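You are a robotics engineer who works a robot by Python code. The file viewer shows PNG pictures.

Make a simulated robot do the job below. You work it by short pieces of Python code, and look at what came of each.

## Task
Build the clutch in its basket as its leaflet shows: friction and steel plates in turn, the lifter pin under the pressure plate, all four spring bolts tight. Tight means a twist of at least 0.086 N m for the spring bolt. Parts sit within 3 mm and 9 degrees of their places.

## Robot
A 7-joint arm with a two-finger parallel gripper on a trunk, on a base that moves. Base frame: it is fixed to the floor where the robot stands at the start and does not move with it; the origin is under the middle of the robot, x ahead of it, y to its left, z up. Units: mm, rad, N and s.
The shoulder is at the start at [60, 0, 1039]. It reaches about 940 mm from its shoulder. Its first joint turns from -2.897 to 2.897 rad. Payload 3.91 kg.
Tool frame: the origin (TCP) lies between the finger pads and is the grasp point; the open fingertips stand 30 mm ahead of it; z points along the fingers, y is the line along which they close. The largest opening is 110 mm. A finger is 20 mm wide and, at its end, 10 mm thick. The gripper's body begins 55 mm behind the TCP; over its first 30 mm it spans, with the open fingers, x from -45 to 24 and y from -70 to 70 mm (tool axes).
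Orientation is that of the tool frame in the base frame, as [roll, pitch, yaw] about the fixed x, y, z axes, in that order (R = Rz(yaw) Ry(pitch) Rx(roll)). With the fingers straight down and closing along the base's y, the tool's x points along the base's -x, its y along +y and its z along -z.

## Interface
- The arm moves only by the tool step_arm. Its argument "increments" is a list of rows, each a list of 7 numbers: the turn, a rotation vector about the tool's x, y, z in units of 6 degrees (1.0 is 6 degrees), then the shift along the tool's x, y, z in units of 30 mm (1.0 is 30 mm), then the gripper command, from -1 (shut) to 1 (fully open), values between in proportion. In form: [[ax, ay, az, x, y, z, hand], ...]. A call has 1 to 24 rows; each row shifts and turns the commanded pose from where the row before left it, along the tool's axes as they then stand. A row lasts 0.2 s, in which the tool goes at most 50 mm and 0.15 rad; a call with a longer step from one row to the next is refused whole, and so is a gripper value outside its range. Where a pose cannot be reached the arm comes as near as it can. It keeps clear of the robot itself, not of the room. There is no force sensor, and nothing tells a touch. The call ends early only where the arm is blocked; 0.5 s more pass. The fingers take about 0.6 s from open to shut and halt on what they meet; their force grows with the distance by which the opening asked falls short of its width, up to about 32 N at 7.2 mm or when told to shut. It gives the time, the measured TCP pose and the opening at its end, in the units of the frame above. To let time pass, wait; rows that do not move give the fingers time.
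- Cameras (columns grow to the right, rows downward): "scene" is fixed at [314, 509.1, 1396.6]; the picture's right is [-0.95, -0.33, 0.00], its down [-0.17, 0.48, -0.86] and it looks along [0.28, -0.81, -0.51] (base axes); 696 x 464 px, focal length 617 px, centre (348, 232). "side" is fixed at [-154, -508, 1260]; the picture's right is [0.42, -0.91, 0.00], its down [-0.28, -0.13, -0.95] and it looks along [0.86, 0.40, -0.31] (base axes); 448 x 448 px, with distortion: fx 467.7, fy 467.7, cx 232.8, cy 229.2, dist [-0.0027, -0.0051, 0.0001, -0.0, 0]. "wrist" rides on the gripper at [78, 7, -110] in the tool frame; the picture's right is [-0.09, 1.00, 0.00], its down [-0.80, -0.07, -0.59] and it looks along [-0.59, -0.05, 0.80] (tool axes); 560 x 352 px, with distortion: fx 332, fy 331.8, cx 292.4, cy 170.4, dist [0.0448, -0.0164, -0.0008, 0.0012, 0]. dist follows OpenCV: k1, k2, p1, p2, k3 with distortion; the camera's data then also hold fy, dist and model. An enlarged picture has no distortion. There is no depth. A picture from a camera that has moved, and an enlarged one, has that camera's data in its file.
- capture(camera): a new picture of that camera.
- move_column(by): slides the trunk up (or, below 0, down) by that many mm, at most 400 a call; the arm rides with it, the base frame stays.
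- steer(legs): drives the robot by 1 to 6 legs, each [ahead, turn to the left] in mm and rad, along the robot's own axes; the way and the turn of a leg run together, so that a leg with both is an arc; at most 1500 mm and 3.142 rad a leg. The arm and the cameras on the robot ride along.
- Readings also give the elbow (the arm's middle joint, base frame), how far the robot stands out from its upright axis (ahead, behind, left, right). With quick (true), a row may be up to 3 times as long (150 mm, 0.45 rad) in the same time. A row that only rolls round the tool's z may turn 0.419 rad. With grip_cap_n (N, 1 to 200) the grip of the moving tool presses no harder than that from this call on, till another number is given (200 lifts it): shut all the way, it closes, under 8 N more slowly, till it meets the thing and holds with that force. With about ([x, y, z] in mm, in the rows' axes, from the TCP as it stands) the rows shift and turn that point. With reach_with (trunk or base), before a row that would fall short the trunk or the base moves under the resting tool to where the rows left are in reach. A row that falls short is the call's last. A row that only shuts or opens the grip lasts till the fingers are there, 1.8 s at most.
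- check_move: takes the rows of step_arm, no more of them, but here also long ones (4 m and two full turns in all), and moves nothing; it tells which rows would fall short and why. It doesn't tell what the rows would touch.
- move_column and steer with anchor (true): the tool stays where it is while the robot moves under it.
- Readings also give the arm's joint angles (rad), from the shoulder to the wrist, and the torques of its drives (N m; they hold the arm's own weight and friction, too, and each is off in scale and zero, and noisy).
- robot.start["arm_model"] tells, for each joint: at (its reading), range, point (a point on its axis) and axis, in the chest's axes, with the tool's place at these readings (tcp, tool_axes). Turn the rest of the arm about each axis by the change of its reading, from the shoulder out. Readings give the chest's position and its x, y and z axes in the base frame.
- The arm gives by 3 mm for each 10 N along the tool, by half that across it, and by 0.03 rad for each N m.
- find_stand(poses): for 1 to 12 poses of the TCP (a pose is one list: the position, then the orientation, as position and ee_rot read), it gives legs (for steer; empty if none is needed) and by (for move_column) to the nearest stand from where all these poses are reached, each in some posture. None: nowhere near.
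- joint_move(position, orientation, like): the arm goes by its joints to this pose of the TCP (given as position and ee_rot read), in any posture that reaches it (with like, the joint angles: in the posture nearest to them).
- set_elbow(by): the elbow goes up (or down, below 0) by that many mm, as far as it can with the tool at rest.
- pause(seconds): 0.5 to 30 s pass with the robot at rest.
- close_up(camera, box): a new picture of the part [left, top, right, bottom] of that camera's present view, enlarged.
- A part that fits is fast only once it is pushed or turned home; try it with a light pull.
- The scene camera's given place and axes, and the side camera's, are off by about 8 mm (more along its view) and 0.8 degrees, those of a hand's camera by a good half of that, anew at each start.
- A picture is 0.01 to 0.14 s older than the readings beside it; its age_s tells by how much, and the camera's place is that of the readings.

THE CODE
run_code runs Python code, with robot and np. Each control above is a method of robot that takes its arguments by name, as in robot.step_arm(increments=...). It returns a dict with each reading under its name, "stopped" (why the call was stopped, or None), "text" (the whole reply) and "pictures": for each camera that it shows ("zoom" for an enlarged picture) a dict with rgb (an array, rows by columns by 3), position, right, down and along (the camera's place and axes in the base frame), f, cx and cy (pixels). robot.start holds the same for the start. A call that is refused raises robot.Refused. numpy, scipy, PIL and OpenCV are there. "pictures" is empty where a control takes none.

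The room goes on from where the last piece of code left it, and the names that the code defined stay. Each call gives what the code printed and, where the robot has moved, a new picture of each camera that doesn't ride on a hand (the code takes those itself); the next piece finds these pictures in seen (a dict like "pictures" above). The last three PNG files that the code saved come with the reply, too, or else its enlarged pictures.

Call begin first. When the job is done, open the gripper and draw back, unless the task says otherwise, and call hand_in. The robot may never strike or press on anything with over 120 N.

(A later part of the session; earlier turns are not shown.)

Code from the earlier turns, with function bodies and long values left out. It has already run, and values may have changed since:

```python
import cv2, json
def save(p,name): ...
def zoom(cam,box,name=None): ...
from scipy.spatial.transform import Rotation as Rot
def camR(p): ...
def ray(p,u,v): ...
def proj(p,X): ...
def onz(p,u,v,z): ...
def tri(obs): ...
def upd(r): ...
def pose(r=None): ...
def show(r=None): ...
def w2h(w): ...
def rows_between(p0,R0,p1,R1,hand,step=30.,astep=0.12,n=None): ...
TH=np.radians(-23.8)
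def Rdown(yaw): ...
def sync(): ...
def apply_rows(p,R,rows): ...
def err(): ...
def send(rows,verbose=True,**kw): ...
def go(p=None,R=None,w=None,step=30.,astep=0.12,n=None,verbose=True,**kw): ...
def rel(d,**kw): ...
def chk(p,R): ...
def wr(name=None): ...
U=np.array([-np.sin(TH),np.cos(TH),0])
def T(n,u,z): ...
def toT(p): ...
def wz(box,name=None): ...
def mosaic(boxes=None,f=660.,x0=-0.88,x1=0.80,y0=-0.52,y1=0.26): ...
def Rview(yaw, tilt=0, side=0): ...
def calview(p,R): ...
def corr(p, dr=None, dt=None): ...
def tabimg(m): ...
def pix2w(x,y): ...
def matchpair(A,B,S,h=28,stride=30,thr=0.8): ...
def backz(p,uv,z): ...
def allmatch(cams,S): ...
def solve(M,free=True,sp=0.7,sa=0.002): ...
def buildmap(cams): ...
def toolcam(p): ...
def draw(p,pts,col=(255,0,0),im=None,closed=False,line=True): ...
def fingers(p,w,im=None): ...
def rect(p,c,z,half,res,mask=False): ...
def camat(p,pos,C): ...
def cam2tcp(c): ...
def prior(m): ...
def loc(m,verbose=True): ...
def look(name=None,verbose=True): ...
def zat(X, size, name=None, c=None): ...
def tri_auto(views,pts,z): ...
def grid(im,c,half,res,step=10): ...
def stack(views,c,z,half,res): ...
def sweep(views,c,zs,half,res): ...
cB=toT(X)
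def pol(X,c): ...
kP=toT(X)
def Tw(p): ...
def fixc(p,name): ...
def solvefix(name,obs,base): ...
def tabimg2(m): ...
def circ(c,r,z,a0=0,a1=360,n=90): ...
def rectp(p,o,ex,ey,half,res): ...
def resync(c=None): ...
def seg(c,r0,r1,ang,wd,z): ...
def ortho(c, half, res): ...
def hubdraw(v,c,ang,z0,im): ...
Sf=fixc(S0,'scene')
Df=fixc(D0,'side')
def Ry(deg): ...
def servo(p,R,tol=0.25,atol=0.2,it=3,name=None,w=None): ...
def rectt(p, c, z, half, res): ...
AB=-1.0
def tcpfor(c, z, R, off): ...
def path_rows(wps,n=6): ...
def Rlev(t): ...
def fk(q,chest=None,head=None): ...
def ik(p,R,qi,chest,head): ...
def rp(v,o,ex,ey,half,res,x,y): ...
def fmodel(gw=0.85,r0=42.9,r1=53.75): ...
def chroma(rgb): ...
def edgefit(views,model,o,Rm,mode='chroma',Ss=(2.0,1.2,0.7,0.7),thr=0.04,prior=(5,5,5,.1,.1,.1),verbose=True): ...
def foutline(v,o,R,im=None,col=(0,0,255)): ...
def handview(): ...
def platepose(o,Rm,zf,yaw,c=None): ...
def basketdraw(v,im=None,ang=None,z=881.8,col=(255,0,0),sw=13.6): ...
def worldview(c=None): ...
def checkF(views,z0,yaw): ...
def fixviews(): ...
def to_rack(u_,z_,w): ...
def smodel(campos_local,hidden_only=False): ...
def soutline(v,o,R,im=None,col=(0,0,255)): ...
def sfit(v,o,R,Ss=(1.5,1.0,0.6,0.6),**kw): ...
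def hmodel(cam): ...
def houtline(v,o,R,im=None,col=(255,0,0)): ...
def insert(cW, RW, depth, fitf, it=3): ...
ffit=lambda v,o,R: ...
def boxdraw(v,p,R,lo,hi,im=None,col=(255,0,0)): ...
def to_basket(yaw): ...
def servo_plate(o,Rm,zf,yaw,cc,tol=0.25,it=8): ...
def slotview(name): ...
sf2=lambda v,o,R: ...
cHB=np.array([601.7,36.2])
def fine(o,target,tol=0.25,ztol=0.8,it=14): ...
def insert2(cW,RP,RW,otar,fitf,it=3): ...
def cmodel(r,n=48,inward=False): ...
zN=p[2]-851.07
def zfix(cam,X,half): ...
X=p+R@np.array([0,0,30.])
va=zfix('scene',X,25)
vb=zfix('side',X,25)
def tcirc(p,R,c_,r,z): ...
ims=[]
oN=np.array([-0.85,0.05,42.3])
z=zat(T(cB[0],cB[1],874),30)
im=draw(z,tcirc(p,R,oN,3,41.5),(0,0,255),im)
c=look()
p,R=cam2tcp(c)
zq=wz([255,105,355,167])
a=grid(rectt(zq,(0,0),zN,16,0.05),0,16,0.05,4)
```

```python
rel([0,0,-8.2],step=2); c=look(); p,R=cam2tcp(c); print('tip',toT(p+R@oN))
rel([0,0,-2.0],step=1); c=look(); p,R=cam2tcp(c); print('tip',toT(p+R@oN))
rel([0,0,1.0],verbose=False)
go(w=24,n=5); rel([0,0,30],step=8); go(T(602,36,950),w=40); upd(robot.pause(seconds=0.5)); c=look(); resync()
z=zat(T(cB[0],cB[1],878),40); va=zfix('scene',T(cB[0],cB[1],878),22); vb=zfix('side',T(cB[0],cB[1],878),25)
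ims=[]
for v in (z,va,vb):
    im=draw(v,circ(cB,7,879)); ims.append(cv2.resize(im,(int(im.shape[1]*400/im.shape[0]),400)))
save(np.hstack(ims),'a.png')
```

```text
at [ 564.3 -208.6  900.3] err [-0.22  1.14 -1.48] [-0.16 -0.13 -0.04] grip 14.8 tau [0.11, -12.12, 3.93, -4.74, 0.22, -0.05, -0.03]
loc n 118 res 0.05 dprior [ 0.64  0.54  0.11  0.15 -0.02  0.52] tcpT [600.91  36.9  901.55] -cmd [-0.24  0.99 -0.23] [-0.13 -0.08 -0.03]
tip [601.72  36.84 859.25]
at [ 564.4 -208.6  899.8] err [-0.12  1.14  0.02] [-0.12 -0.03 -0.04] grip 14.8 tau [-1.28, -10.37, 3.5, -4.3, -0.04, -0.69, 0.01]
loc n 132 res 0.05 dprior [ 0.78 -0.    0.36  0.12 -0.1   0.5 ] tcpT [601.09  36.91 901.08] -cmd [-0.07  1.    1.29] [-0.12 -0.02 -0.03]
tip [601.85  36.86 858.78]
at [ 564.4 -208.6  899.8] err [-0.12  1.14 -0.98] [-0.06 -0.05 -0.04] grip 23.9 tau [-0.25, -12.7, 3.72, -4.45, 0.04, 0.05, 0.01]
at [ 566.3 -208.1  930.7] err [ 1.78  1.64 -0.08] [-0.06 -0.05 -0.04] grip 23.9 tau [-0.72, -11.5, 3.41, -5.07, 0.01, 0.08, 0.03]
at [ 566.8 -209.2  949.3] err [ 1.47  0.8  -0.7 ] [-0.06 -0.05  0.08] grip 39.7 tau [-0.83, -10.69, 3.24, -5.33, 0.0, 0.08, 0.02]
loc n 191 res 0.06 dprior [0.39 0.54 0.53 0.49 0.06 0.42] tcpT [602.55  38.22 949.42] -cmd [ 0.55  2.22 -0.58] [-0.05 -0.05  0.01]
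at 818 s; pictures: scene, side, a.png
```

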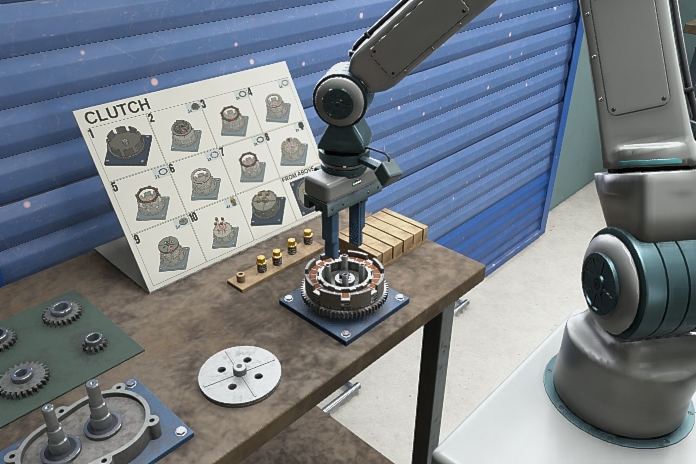

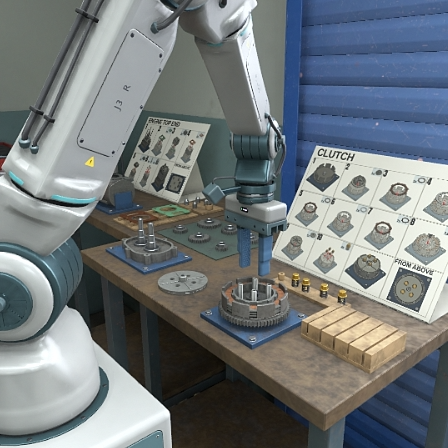

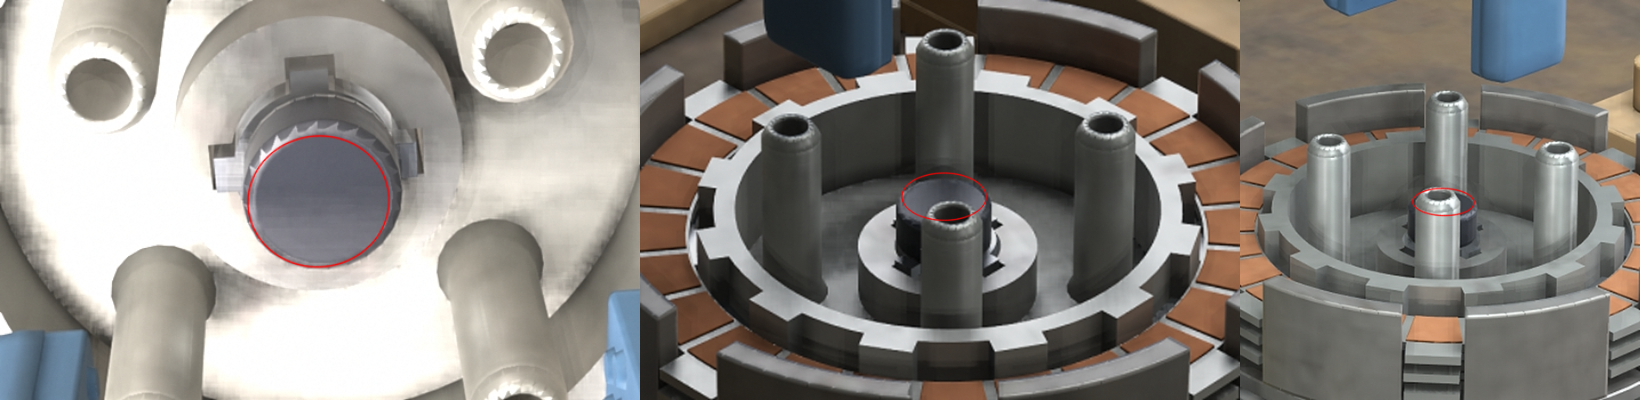

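```python
YP=29.1-45
go(T(595,230,950),Ry(YP),w=30,verbose=False)
c=servo(T(kP[0],kP[1],885),Ry(YP),it=1)
c=servo(T(kP[0],kP[1],862.5),Ry(YP),it=3,tol=0.45,atol=0.3,name='a.png')
p,R=cam2tcp(c); zP=p[2]-829.66; print(toT(p),zP)
go(w=20,n=2); go(w=5,n=5,grip_cap_n=30)
rel([0,0,8],step=3); rel([0,0,80],step=15)
upd(robot.pause(seconds=0.5)); c=look(); resync()
def pmodel(rh=5.6):
    P=[];Nn=[]
    for k in range(4):
        b=np.radians(45+90*k); a,n_=cmodel(rh,24,True); P.append(a+26.03*np.array([np.cos(b),np.sin(b),0]));Nn.append(n_)
    a,n_=cmodel(54,90); P.append(a);Nn.append(n_)
    return np.vstack(P),np.vstack(Nn)
def poutline(v,o,R,im=None,col=(0,0,255)):
    im=draw(v,tcirc(o,R,(0,0),54,0),col,im)
    for k in range(4):
        b=np.radians(45+90*k); im=draw(v,tcirc(o,R,(26.03*np.cos(b),26.03*np.sin(b)),5.6,0),col,im)
    return im
pfit=lambda v,o,R,**kw: edgefit([v],pmodel(),o,R,mode='grad',Ss=(1.5,1,.6,.6),thr=25,**kw)
hv=handview(); o,Rm=pfit(hv,np.array([0,0,zP]),np.eye(3)); save(poutline(hv,o,Rm),'b.png')
```

```text
servo 0 n 177 err [-0.81 -0.52 -0.08] [-0.03 -0.29  0.21]
servo 0 n 140 err [ 1.36 -2.01 -1.48] [ 0.02  0.32 -0.25]
servo 1 n 144 err [-0.02  0.01  0.69] [-0.01 -0.31  0.21]
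servo 2 n 148 err [-0.29  0.83  1.33] [ 0.03  0.36 -0.26]
[591.12 251.07 863.83] 34.16781216011361
at [642.1  -9.9 863. ] err [-0.07 -1.07 -0.83] [-0.02  0.   -0.07] grip 20.4 tau [-0.14, -16.15, 4.44, -4.33, 0.02, 0.0, -0.01]
at [642.3  -9.7 863. ] err [ 0.13 -0.87 -0.83] [-0.11  0.07 -0.07] grip 17.2 tau [-0.28, -16.12, 4.08, -4.28, 0.03, 0.03, 0.0]
at [640.8  -8.6 872.5] err [-1.37  0.23  0.67] [-0.02  0.   -0.07] grip 17.2 tau [0.02, -16.59, 4.56, -4.6, 0.05, 0.08, -0.03]
at [642.   -8.8 952. ] err [-0.17  0.03  0.17] [-0.02  0.   -0.07] grip 17.2 tau [-0.42, -14.2, 4.2, -5.95, 0.09, 0.12, -0.05]
loc n 119 res 0.06 dprior [ 0.95  0.84  1.46 -0.07 -0.15  0.55] tcpT [591.16 251.56 951.72] -cmd [ 0.04  0.5  -0.11] [0.   0.08 0.02]
fit n 132 inl 103 med 0.047 o [-0.92 -0.06 33.67] rot [-0.14 -0.58 -0.41]
at 831 s; pictures: scene, side, a.png, b.png
```

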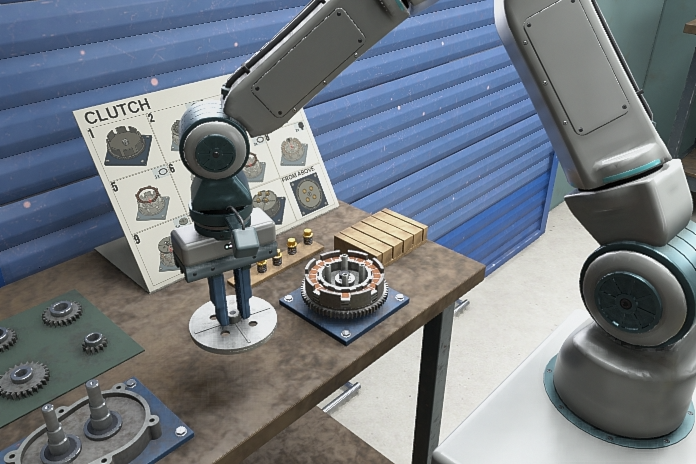

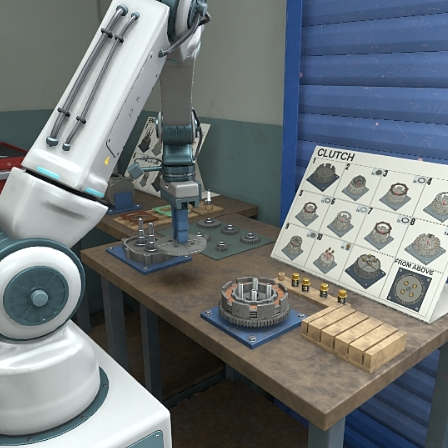

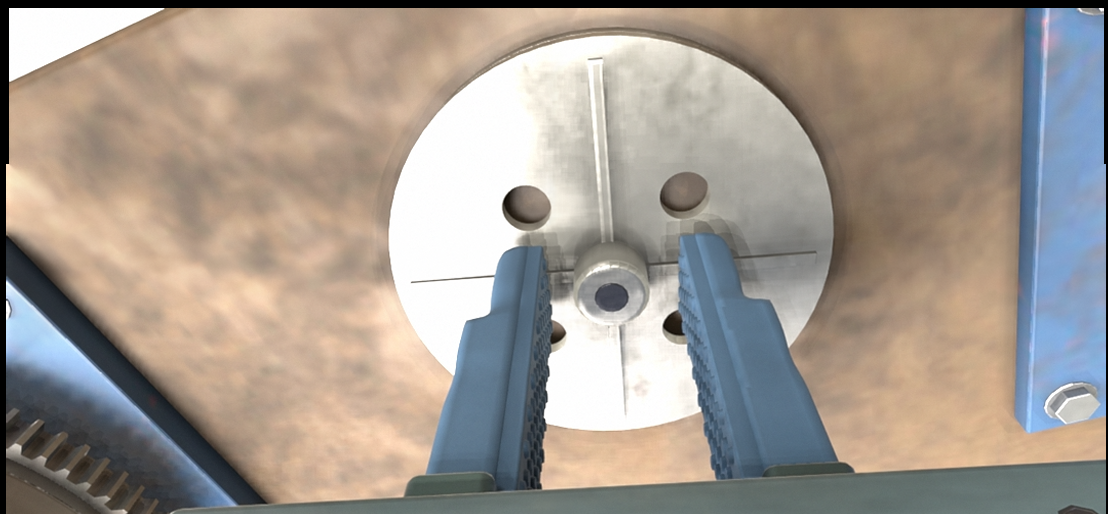

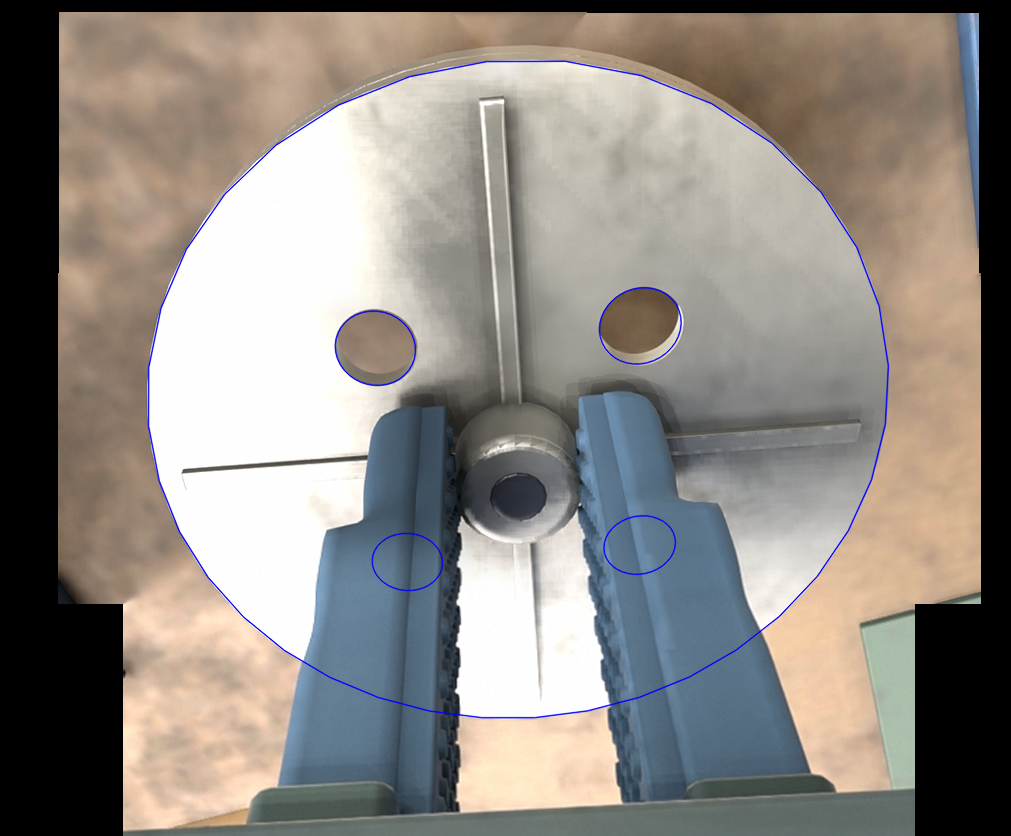

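```python
go(*platepose(o,Rm,925,AB,cHB),step=20,astep=0.08,verbose=False)
upd(robot.pause(seconds=0.5)); c=look(); resync(); hv=handview(); o,Rm=pfit(hv,o,Rm)
c=servo_plate(o,Rm,905,AB,cHB,tol=0.6,it=2)
c=servo_plate(o,Rm,898.5,AB,cHB,it=2)
c=fine(o,[601.75,36.2,898.5],tol=0.4)
hv,wv=worldview(); o,Rm=pfit(hv,o,Rm); p,R=cam2tcp(c); print('plate',toT(p+R@o),np.degrees(Rot.from_matrix(Ry(AB).T@R@Rm).as_rotvec()))
im=None
for k in range(4):
    b=np.radians(AB+45+90*k); im=draw(wv,circ((cHB[0]+26*np.cos(b),cHB[1]+26*np.sin(b)),3,893.5),im=im)
save(im,'a.png'); va,vb=fixviews(); save(np.hstack([va['rgb'][:448],vb['rgb']]),'b.png')
```

```text
loc n 221 res 0.06 dprior [ 0.07  0.5   0.76  1.09  0.03 -0.31] tcpT [600.59  35.8  956.55] -cmd [-0.54 -0.56 -2.13] [-0.26 -0.1   0.04]
fit n 127 inl 101 med 0.049 o [-0.9  -0.1  33.68] rot [-0.22 -0.63 -0.32]
plate err [0.04 1.05 1.65] [ 0.52 -0.21 -0.06] n 211
plate err [0.09 0.94 0.62] [-0.17 -0.15 -0.06] n 216
plate err [ 0.25 -0.71 -0.31] [0.16 0.14 0.43] n 220
plate err [ 0.48 -0.66 -0.19] [ 0.18  0.18 -0.06] n 221
err [ 0.43 -0.66 -0.19] 221
err [-0.29  0.25  0.32] 221
fit n 130 inl 108 med 0.057 o [-0.9  -0.07 33.56] rot [-0.16 -0.53 -0.05]
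plate [601.46  36.48 898.94] [-0.07  0.25  0.36]
at 840 s; pictures: scene, side, a.png, b.png
```

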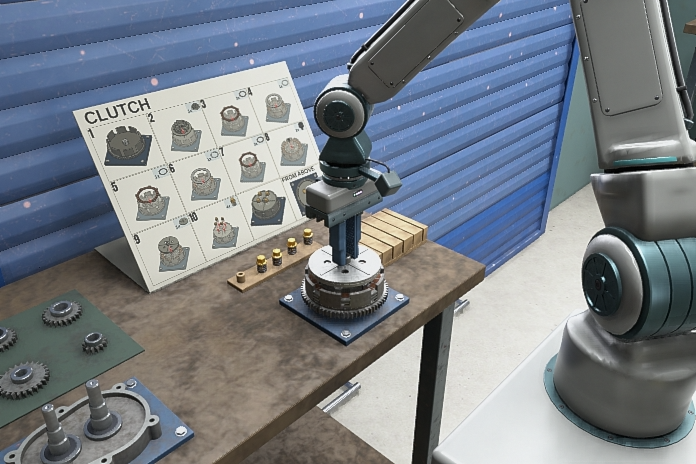

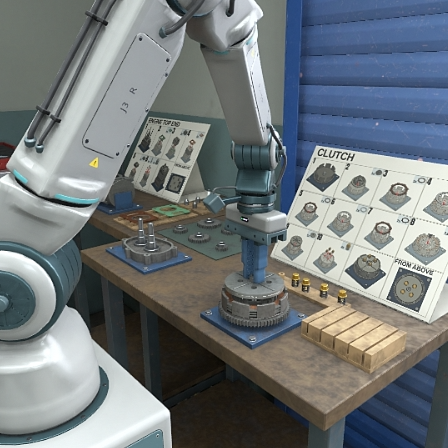

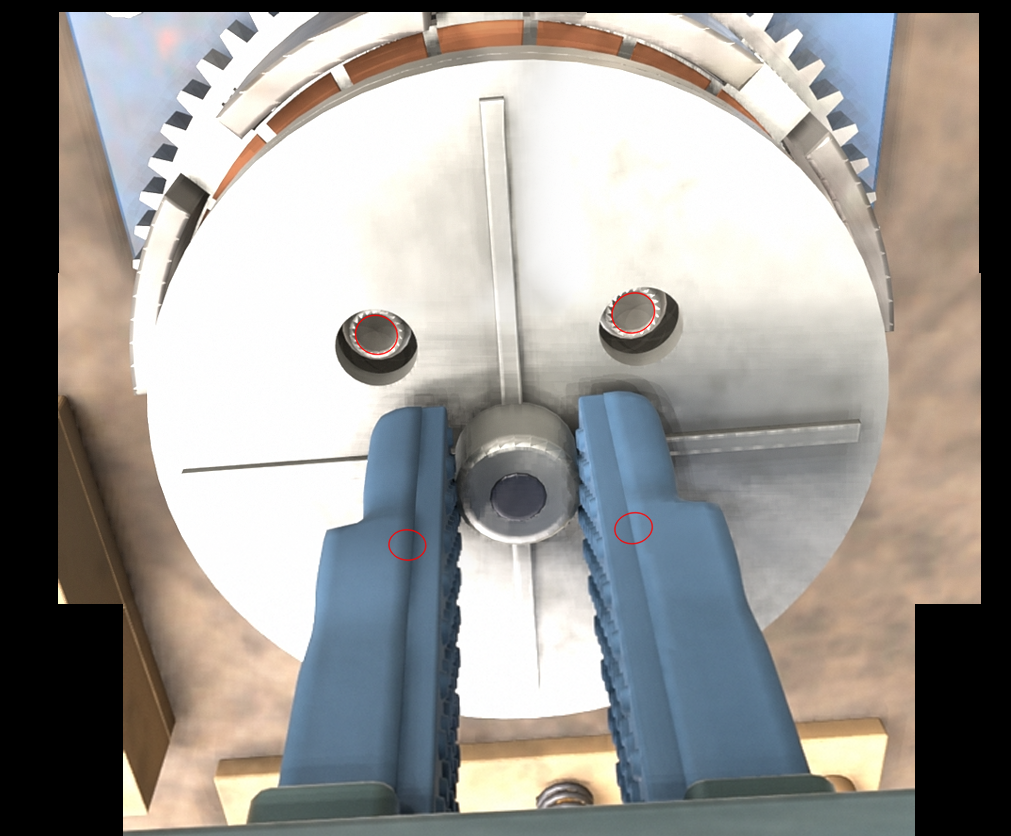

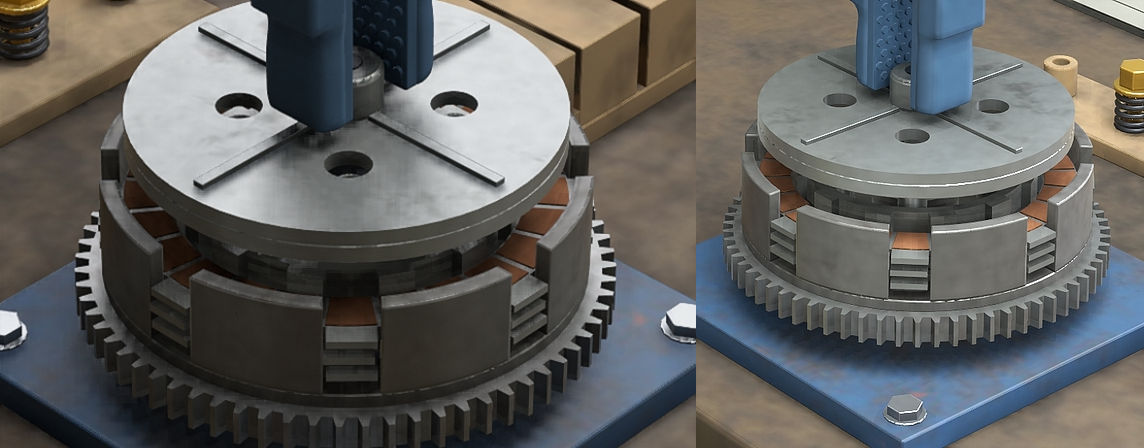

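```python
def pstate():
    global o,Rm,c
    c=look(verbose=False); hv,wv=worldview(); o,Rm=pfit(hv,o,Rm,verbose=False); p,R=cam2tcp(c); print('  plate',toT(p+R@o),np.degrees(Rot.from_matrix(Ry(AB).T@R@Rm).as_rotvec()),'in hand',o); return hv
rel(T(0.2,-0.2,-6.5),step=2); pstate()
rel([0,0,-6],step=2); pstate()
rel([0,0,-3.5],step=1.5); hv=pstate(); save(hv,'a.png')
va,vb=fixviews(); save(np.hstack([va['rgb'][:448],vb['rgb']]),'b.png')
```

```text
at [ 563.6 -210.1  925.3] err [-1.18 -0.8  -0.71] [-0.   -0.16 -0.1 ] grip 17.2 tau [-0.66, -11.93, 3.53, -4.66, -0.05, -0.04, 0.03]
  plate [601.05  36.2  892.44] [-0.04  0.2   0.59] in hand [-0.9  -0.05 33.61]
at [ 562.4 -209.5  919.5] err [-2.38 -0.2  -0.51] [ 0.04 -0.05  0.07] grip 17.2 tau [-0.62, -12.41, 3.63, -4.68, 0.0, 0.01, 0.03]
  plate [601.24  35.85 886.72] [-0.13  0.03  0.19] in hand [-0.89 -0.08 33.73]
at [ 562.3 -209.8  917.7] err [-2.48 -0.5   1.19] [ 0.04 -0.05  0.07] grip 17.2 tau [-0.72, -12.14, 3.61, -4.94, -0.06, -0.05, 0.04]
  plate [600.8   36.28 884.07] [-0.14  0.15  0.26] in hand [-0.88 -0.1  33.69]
at 843 s; pictures: scene, side, a.png, b.png
```

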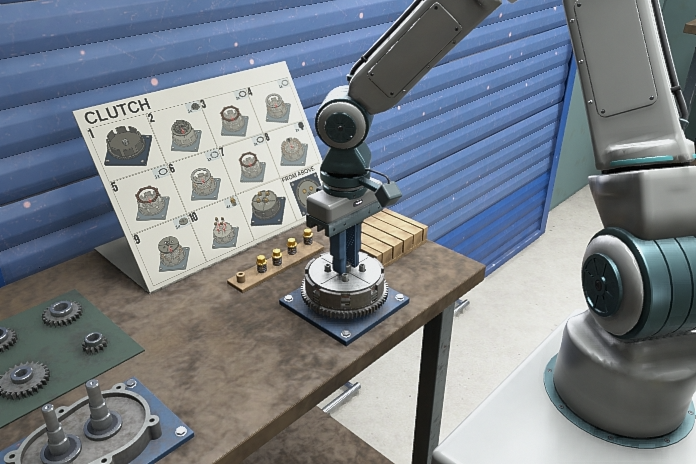

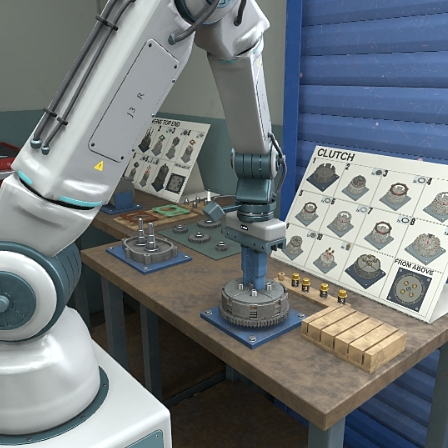

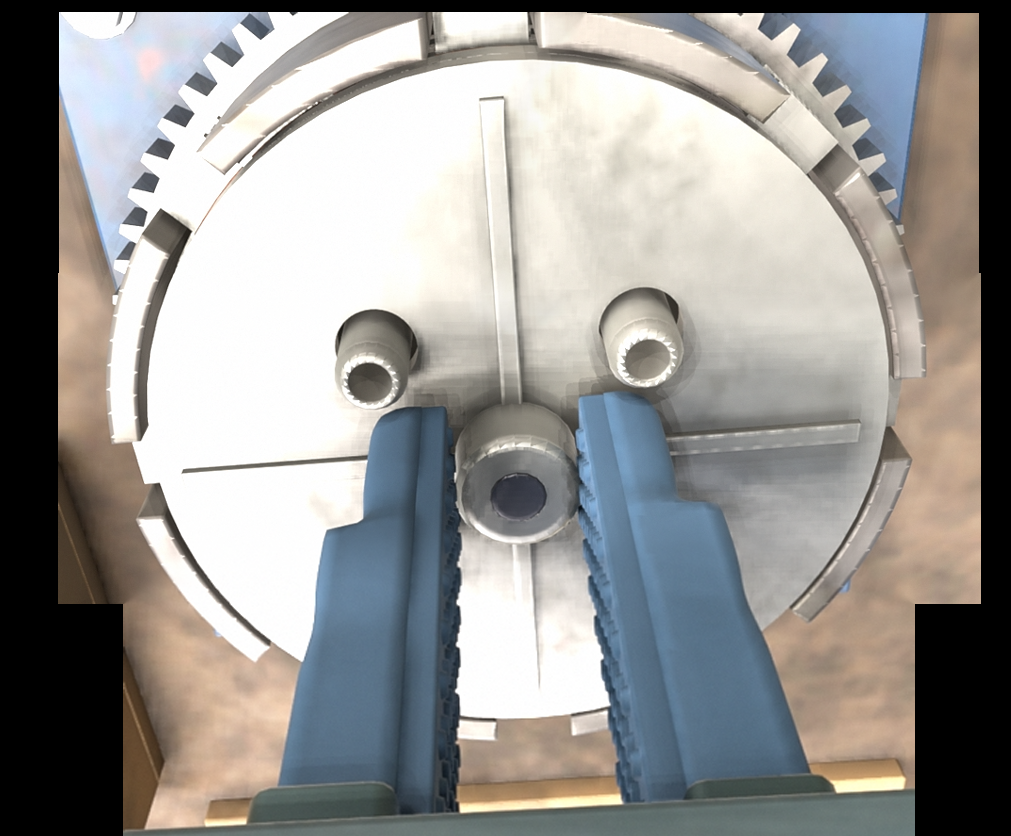

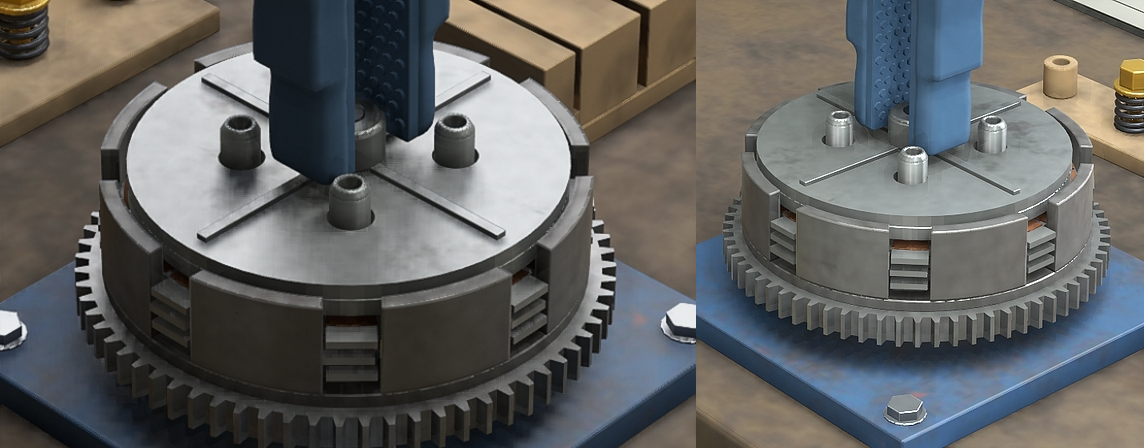

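```python
rel(T(0.9,0,-1.0),step=1); pstate()
rel([0,0,-1.5],step=1); pstate()
rel([0,0,-1.5],step=1); pstate()
va,vb=fixviews(); save(np.hstack([va['rgb'][:448],vb['rgb']]),'b.png')
```

```text
at [ 565.4 -210.4  917. ] err [-0.21 -0.74  1.49] [0.09 0.05 0.07] grip 17.2 tau [-0.39, -12.78, 3.72, -5.01, -0.12, -0.25, 0.06]
  plate [602.17  36.52 883.01] [-0.03  0.3   0.59] in hand [-0.87 -0.04 33.65]
at [ 564.3 -209.9  915.6] err [-1.31 -0.24  1.59] [ 0.01 -0.11  0.07] grip 17.2 tau [-0.62, -11.01, 3.03, -4.17, -0.06, 0.06, 0.05]
  plate [601.71  36.12 882.15] [-0.16  0.03  0.23] in hand [-0.86 -0.09 33.66]
at [ 564.3 -209.9  915.6] err [-1.31 -0.24  3.09] [ 0.01 -0.11  0.07] grip 17.2 tau [-0.77, -10.2, 2.71, -3.65, -0.05, -0.13, 0.03]
  plate [601.73  36.12 882.11] [-0.1   0.11  0.12] in hand [-0.87 -0.1  33.64]
at 845 s; pictures: scene, side, b.png
```

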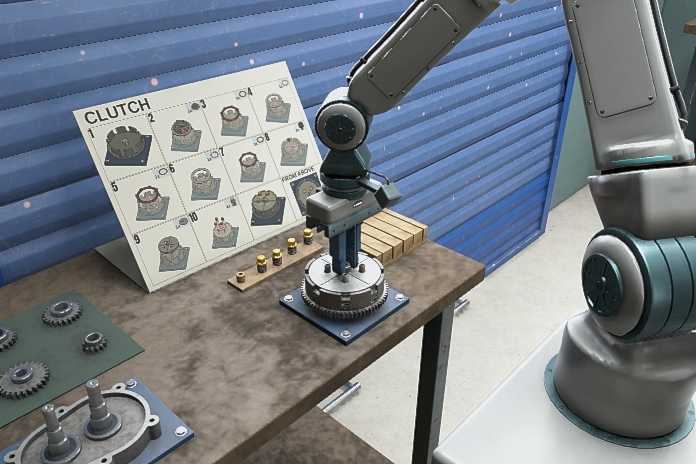

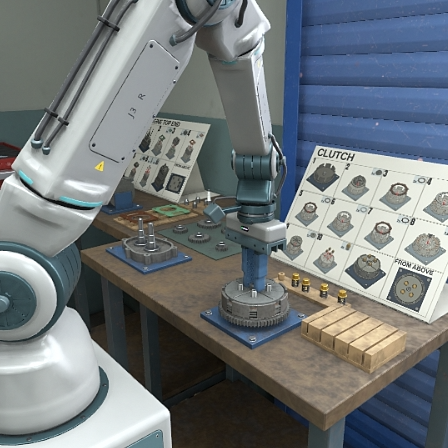

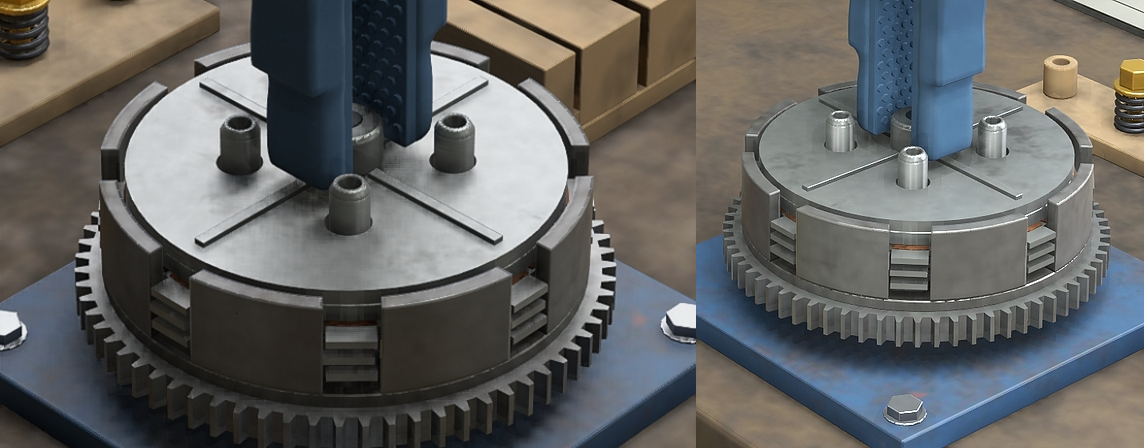

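```python
rel([0,0,2],verbose=False); go(w=26,n=5); rel([0,0,30],step=8); rel([0,0,30],verbose=False)
upd(robot.pause(seconds=0.5)); c=look(); resync(); hv,wv=worldview(); oo,RR=pfit(wv,T(601.7,36.2,882.1),Ry(AB),verbose=False); print(toT(oo),np.degrees(Rot.from_matrix(Ry(AB).T@RR).as_rotvec()))
BVW=[]
for pos,R_ in ((T(720,30,965),Rview(TH,0.0)),(T(760,30,975),Rview(TH,0.35))):
    go(pos,R_,w=110,verbose=False); upd(robot.pause(seconds=0.5)); c=look(); resync()
    BVW.append([zat(T(757,55,852),50),zat(T(757,-15,852),50)])
ims=[np.hstack([rect(b[0],(757,55),856,(16,36),0.08),rect(b[1],(757,-17),856,(16,36),0.08)]) for b in BVW]
save(np.vstack([np.hstack([grid(im[:,:901],0,(16,36),0.08,5),grid(im[:,901:],0,(16,36),0.08,5)]) for im in ims]),'a.png')
```

```text
at [ 564.4 -209.9  915.6] err [-1.21 -0.24  1.09] [ 0.01 -0.11  0.07] grip 25.8 tau [-0.4, -12.37, 3.63, -4.67, 0.05, 0.04, -0.02]
at [ 565.5 -209.5  944.3] err [-0.11  0.16 -0.21] [ 0.01 -0.11  0.07] grip 25.8 tau [-0.57, -10.6, 3.37, -5.12, -0.01, 0.01, 0.0]
loc n 250 res 0.05 dprior [ 0.88  0.57 -0.52  0.54 -0.21 -0.12] tcpT [601.74  35.82 974.22] -cmd [-0.37 -0.59 -0.28] [ 0.01 -0.04  0.  ]
[601.58  36.16 882.05] [ 0.   -0.33  0.19]
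loc n 77 res 0.09 dprior [ 0.08 -0.15 -1.12  0.13  0.14  0.44] tcpT [719.71  29.88 967.42] -cmd [-0.29 -0.12  2.42] [-0.05 -0.1   0.08]
loc n 108 res 0.06 dprior [ 0.07  0.68 -1.03 -0.54 -0.16  0.24] tcpT [759.84  30.76 973.4 ] -cmd [-0.16  0.76 -1.6 ] [-0.2   0.03  0.03]
at 853 s; pictures: scene, side, a.png
```

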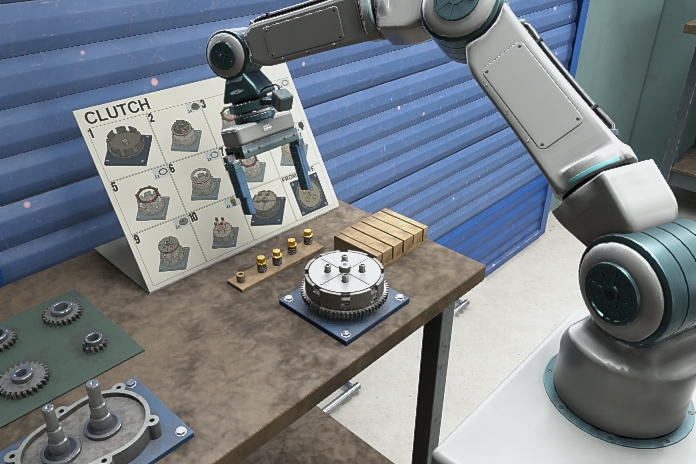

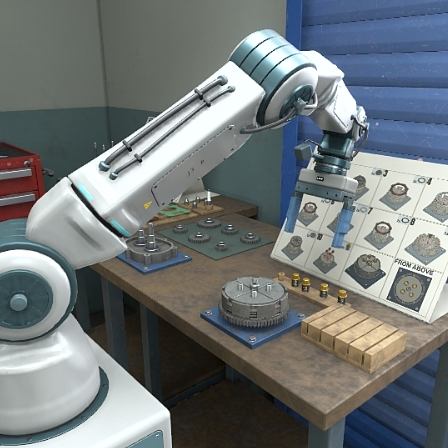

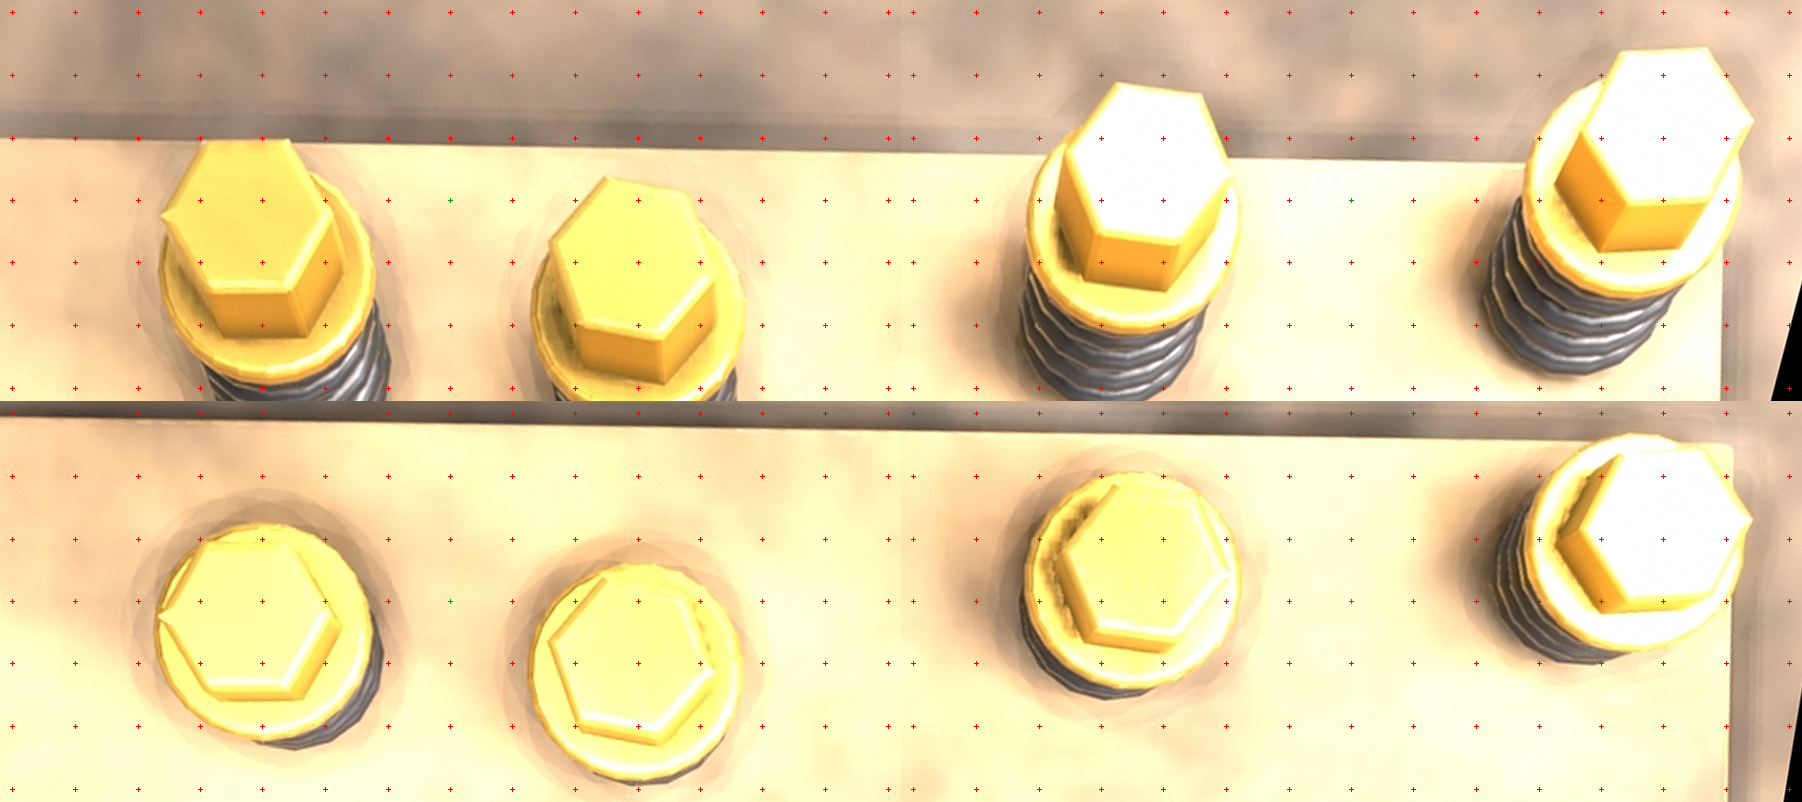

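```python
BOLT=[(755.75,71.3,0.),(752.4,40.4,-10.),(760.0,-0.8,-7.6),(762.9,-42.3,3.3)]
def hexmodel(af=12.):
    P=[];Nn=[]
    for k in range(6):
        b=np.radians(30+60*k); e=np.array([np.cos(b),np.sin(b),0]); t=np.array([-e[1],e[0],0])
        for s in np.linspace(-2.5,2.5,6): P.append(af/2*e+s*t);Nn.append(e)
    return np.array(P),np.array(Nn)
def hexpts(o,R,af=12.,z=0):
    b=np.radians(np.arange(0,361,60)); r=af/np.sqrt(3); return np.c_[r*np.cos(b),r*np.sin(b),z+0*b]@R.T+o
def boltzoom(): return toolcam(wz([257,103,351,162]))
def boltpic(zt,z,o=(0,0),ang=0):
    im=rectp(zt,np.array([0,0,z],float),np.array([0,1.,0]),np.array([1.,0,0]),14,0.05)
    oc={'position':np.array([0,0,-1e7]),'right':np.array([0,1.,0]),'down':np.array([-1.,0,0]),'along':np.array([0,0,1.]),'f':1e7/0.05,'cx':280,'cy':280}
    return draw(oc,hexpts(np.array([o[0],o[1],0.]),Rot.from_euler('z',ang,degrees=True).as_matrix()),(0,0,255),grid(im,0,14,0.05,2))
def approach_bolt(i,dy=30):
    n_,u_,a_=BOLT[i]; R_=Ry(a_+dy)
    go(T(n_-10,u_,950),R_,w=22,verbose=False)
    c=servo(T(n_,u_,900),R_,it=1)
    c=servo(T(n_,u_,879.3),R_,it=3,tol=0.5,atol=0.4)
    p,R=cam2tcp(c); zb_=p[2]-856.0; print('tcp',toT(p),'hex top at tool z',zb_); return zb_
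zB=approach_bolt(0); save(boltpic(boltzoom(),zB),'a.png')
```

```text
servo 0 n 41 err [-0.02  1.14  0.15] [ 0.27 -0.04 -0.03]
servo 0 n 41 err [0.92 0.57 0.99] [ 0.25  0.   -0.06]
servo 1 n 45 err [-0.45 -0.36  0.04] [-0.48 -0.03 -0.01]
servo 2 n 44 err [-0.68 -0.11  0.02] [ 0.25 -0.09 -0.02]
tcp [755.07  71.19 879.32] hex top at tool z 23.32484536078357
at 859 s; pictures: scene, side, a.png
```

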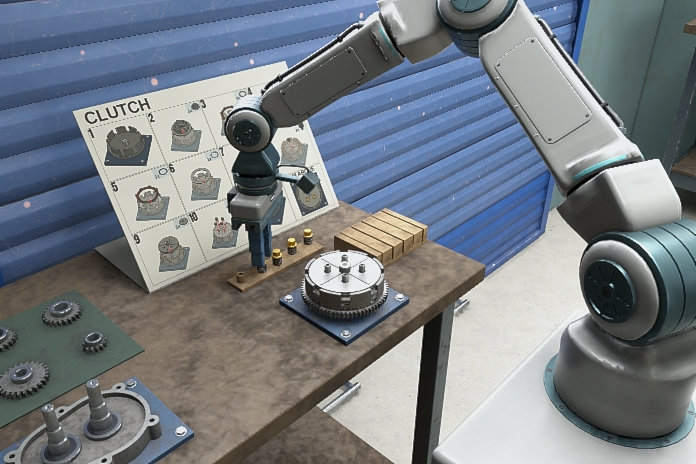

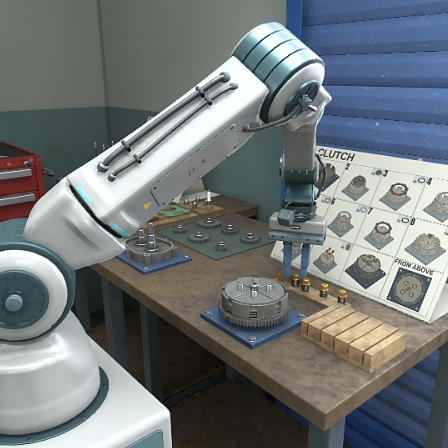

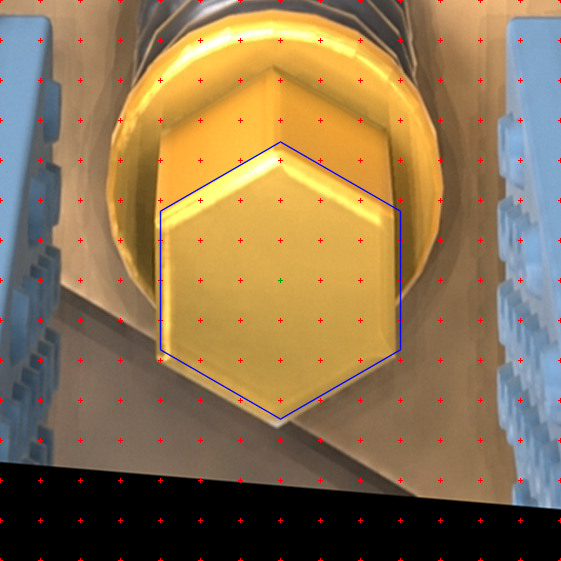

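```python
go(w=15,n=2); go(w=0,n=5,grip_cap_n=25)
rel([0,0,8],step=3); rel([0,0,20],step=6); rel([0,0,45],step=15)
upd(robot.pause(seconds=0.5)); c=look(); resync(); p,R=cam2tcp(c)
save(boltpic(boltzoom(),zB),'a.png')
X=p+R@np.array([0,0,40.]); va=zfix('scene',X,22); vb=zfix('side',X,20); ims=[]
for v in (va,vb):
    im=draw(v,tcirc(p,R,(0,0),8,zB+27)); ims.append(im[:448])
save(np.hstack(ims),'b.png')
```

```text
at [ 719.1 -239.7  879.8] err [-0.49 -0.13  0.48] [0.03 0.03 0.04] grip 14.9 tau [-0.26, -19.25, 6.51, -4.62, 0.03, 0.01, -0.01]
at [ 719.2 -239.7  879.7] err [-0.39 -0.13  0.38] [0.02 0.09 0.04] grip 10.7 tau [-0.33, -19.28, 6.5, -4.55, 0.03, -0.03, -0.01]
at [ 719.4 -241.5  887.3] err [-0.19 -1.93 -0.02] [0.03 0.03 0.04] grip 10.7 tau [0.0, -19.16, 6.51, -4.97, 0.1, 0.09, -0.07]
at [ 719.5 -242.   907.2] err [-0.09 -2.43 -0.12] [0.03 0.03 0.04] grip 10.7 tau [0.15, -18.67, 6.61, -5.08, 0.11, 0.11, -0.05]
at [ 720.7 -242.1  953.2] err [ 1.11 -2.53  0.88] [0.02 0.09 0.04] grip 10.7 tau [-0.33, -18.41, 6.68, -5.08, 0.13, -0.04, -0.04]
loc n 41 res 0.08 dprior [ 0.03  0.96 -0.74 -0.03  0.73 -0.52] tcpT [756.63  69.66 952.72] -cmd [ 1.56 -1.53  0.39] [-0.08  0.14  0.01]
at 865 s; pictures: scene, side, a.png, b.png
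```

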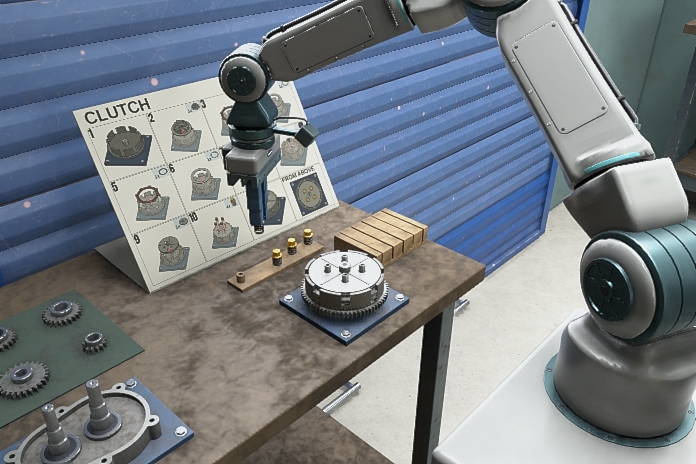

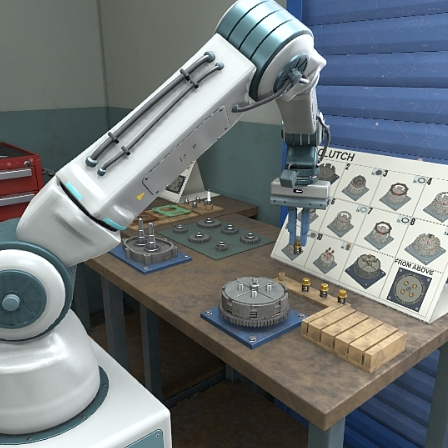

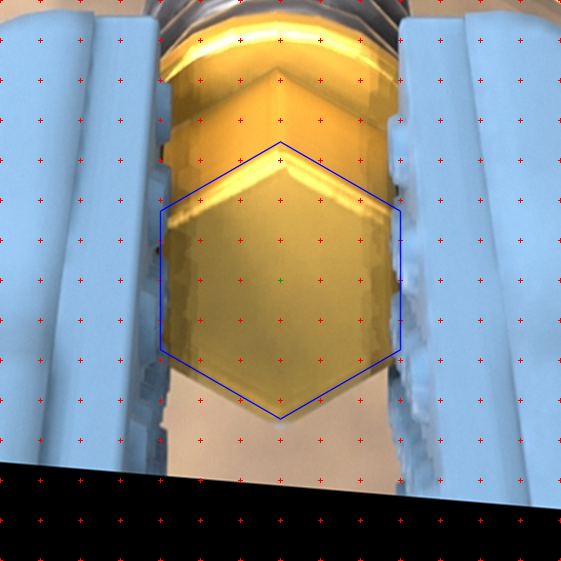

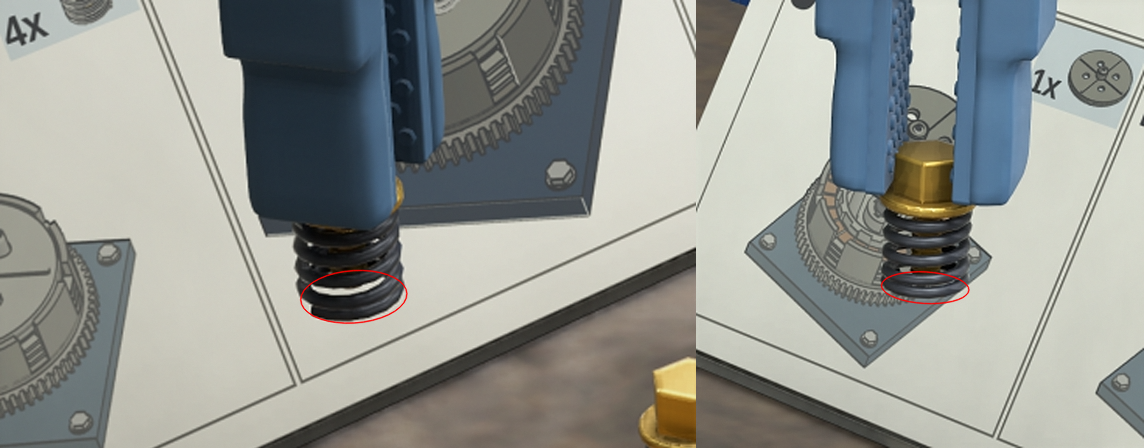

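```python
POST=[cHB+26*np.array([np.cos(np.radians(AB+45+90*k)),np.sin(np.radians(AB+45+90*k))]) for k in range(4)]
print(POST)
oB=np.array([-0.3,0.0,zB+26.5]); Y0=90
def over_post(k,oB,yaw):
    go(tcpfor(POST[k],925,Ry(yaw),oB),Ry(yaw),step=25,verbose=False)
    c=servo_plate(oB,np.eye(3),905,yaw,POST[k],tol=0.6,it=2)
    c=servo_plate(oB,np.eye(3),896.5,yaw,POST[k],it=2)
    c=fine(oB,[*POST[k],896.3],tol=0.35); return c
c=over_post(0,oB,Y0); show()
z=zat(T(*POST[0],893),45); im=None
for k in range(4): im=draw(z,circ(POST[k],3,893.5),im=im)
save(cv2.resize(im,None,fx=2,fy=2),'a.png')
X=T(*POST[0],897); save(np.hstack([zfix('scene',X,22)['rgb'][:448],zfix('side',X,20)['rgb']]),'b.png')
```

```text
[array([620.4 ,  54.26]), array([583.64,  54.9 ]), array([583.  ,  18.14]), array([619.76,  17.5 ])]
plate err [-1.43  1.34 -1.87] [ 0.26 -0.17  0.03] n 108
plate err [-0.4   0.33 -0.73] [ 0.28 -0.17  0.03] n 109
plate err [-0.07 -0.59  0.27] [-0.42 -0.08  0.04] n 108
plate err [0.62 0.29 0.23] [-0.1   0.29  0.04] n 108
err [0.62 0.29 0.43] 108
err [-0.81  0.38  0.33] 108
err [ 0.08 -0.39  0.11] 105
err [ 0.15 -0.37 -1.1 ] 108
err [ 0.14 -0.27  0.25] 106
t 875.3 pos [590.1, -202.8, 946.4] rot [3.135, -0.003, -1.986] grip 10.7 stopped None
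  q [0.819, 0.707, 1.248, 2.068, -0.822, 1.0, -0.707] tau [-0.37, -12.82, 6.44, -4.55, 0.01, 0.02, -0.02] elbow [303.4, -310.9, 1319.9] base [127.0, -58.2, -0.417] chest [128.0, -58.4, 1038.5]
at 875 s; pictures: scene, side, a.png, b.png
```

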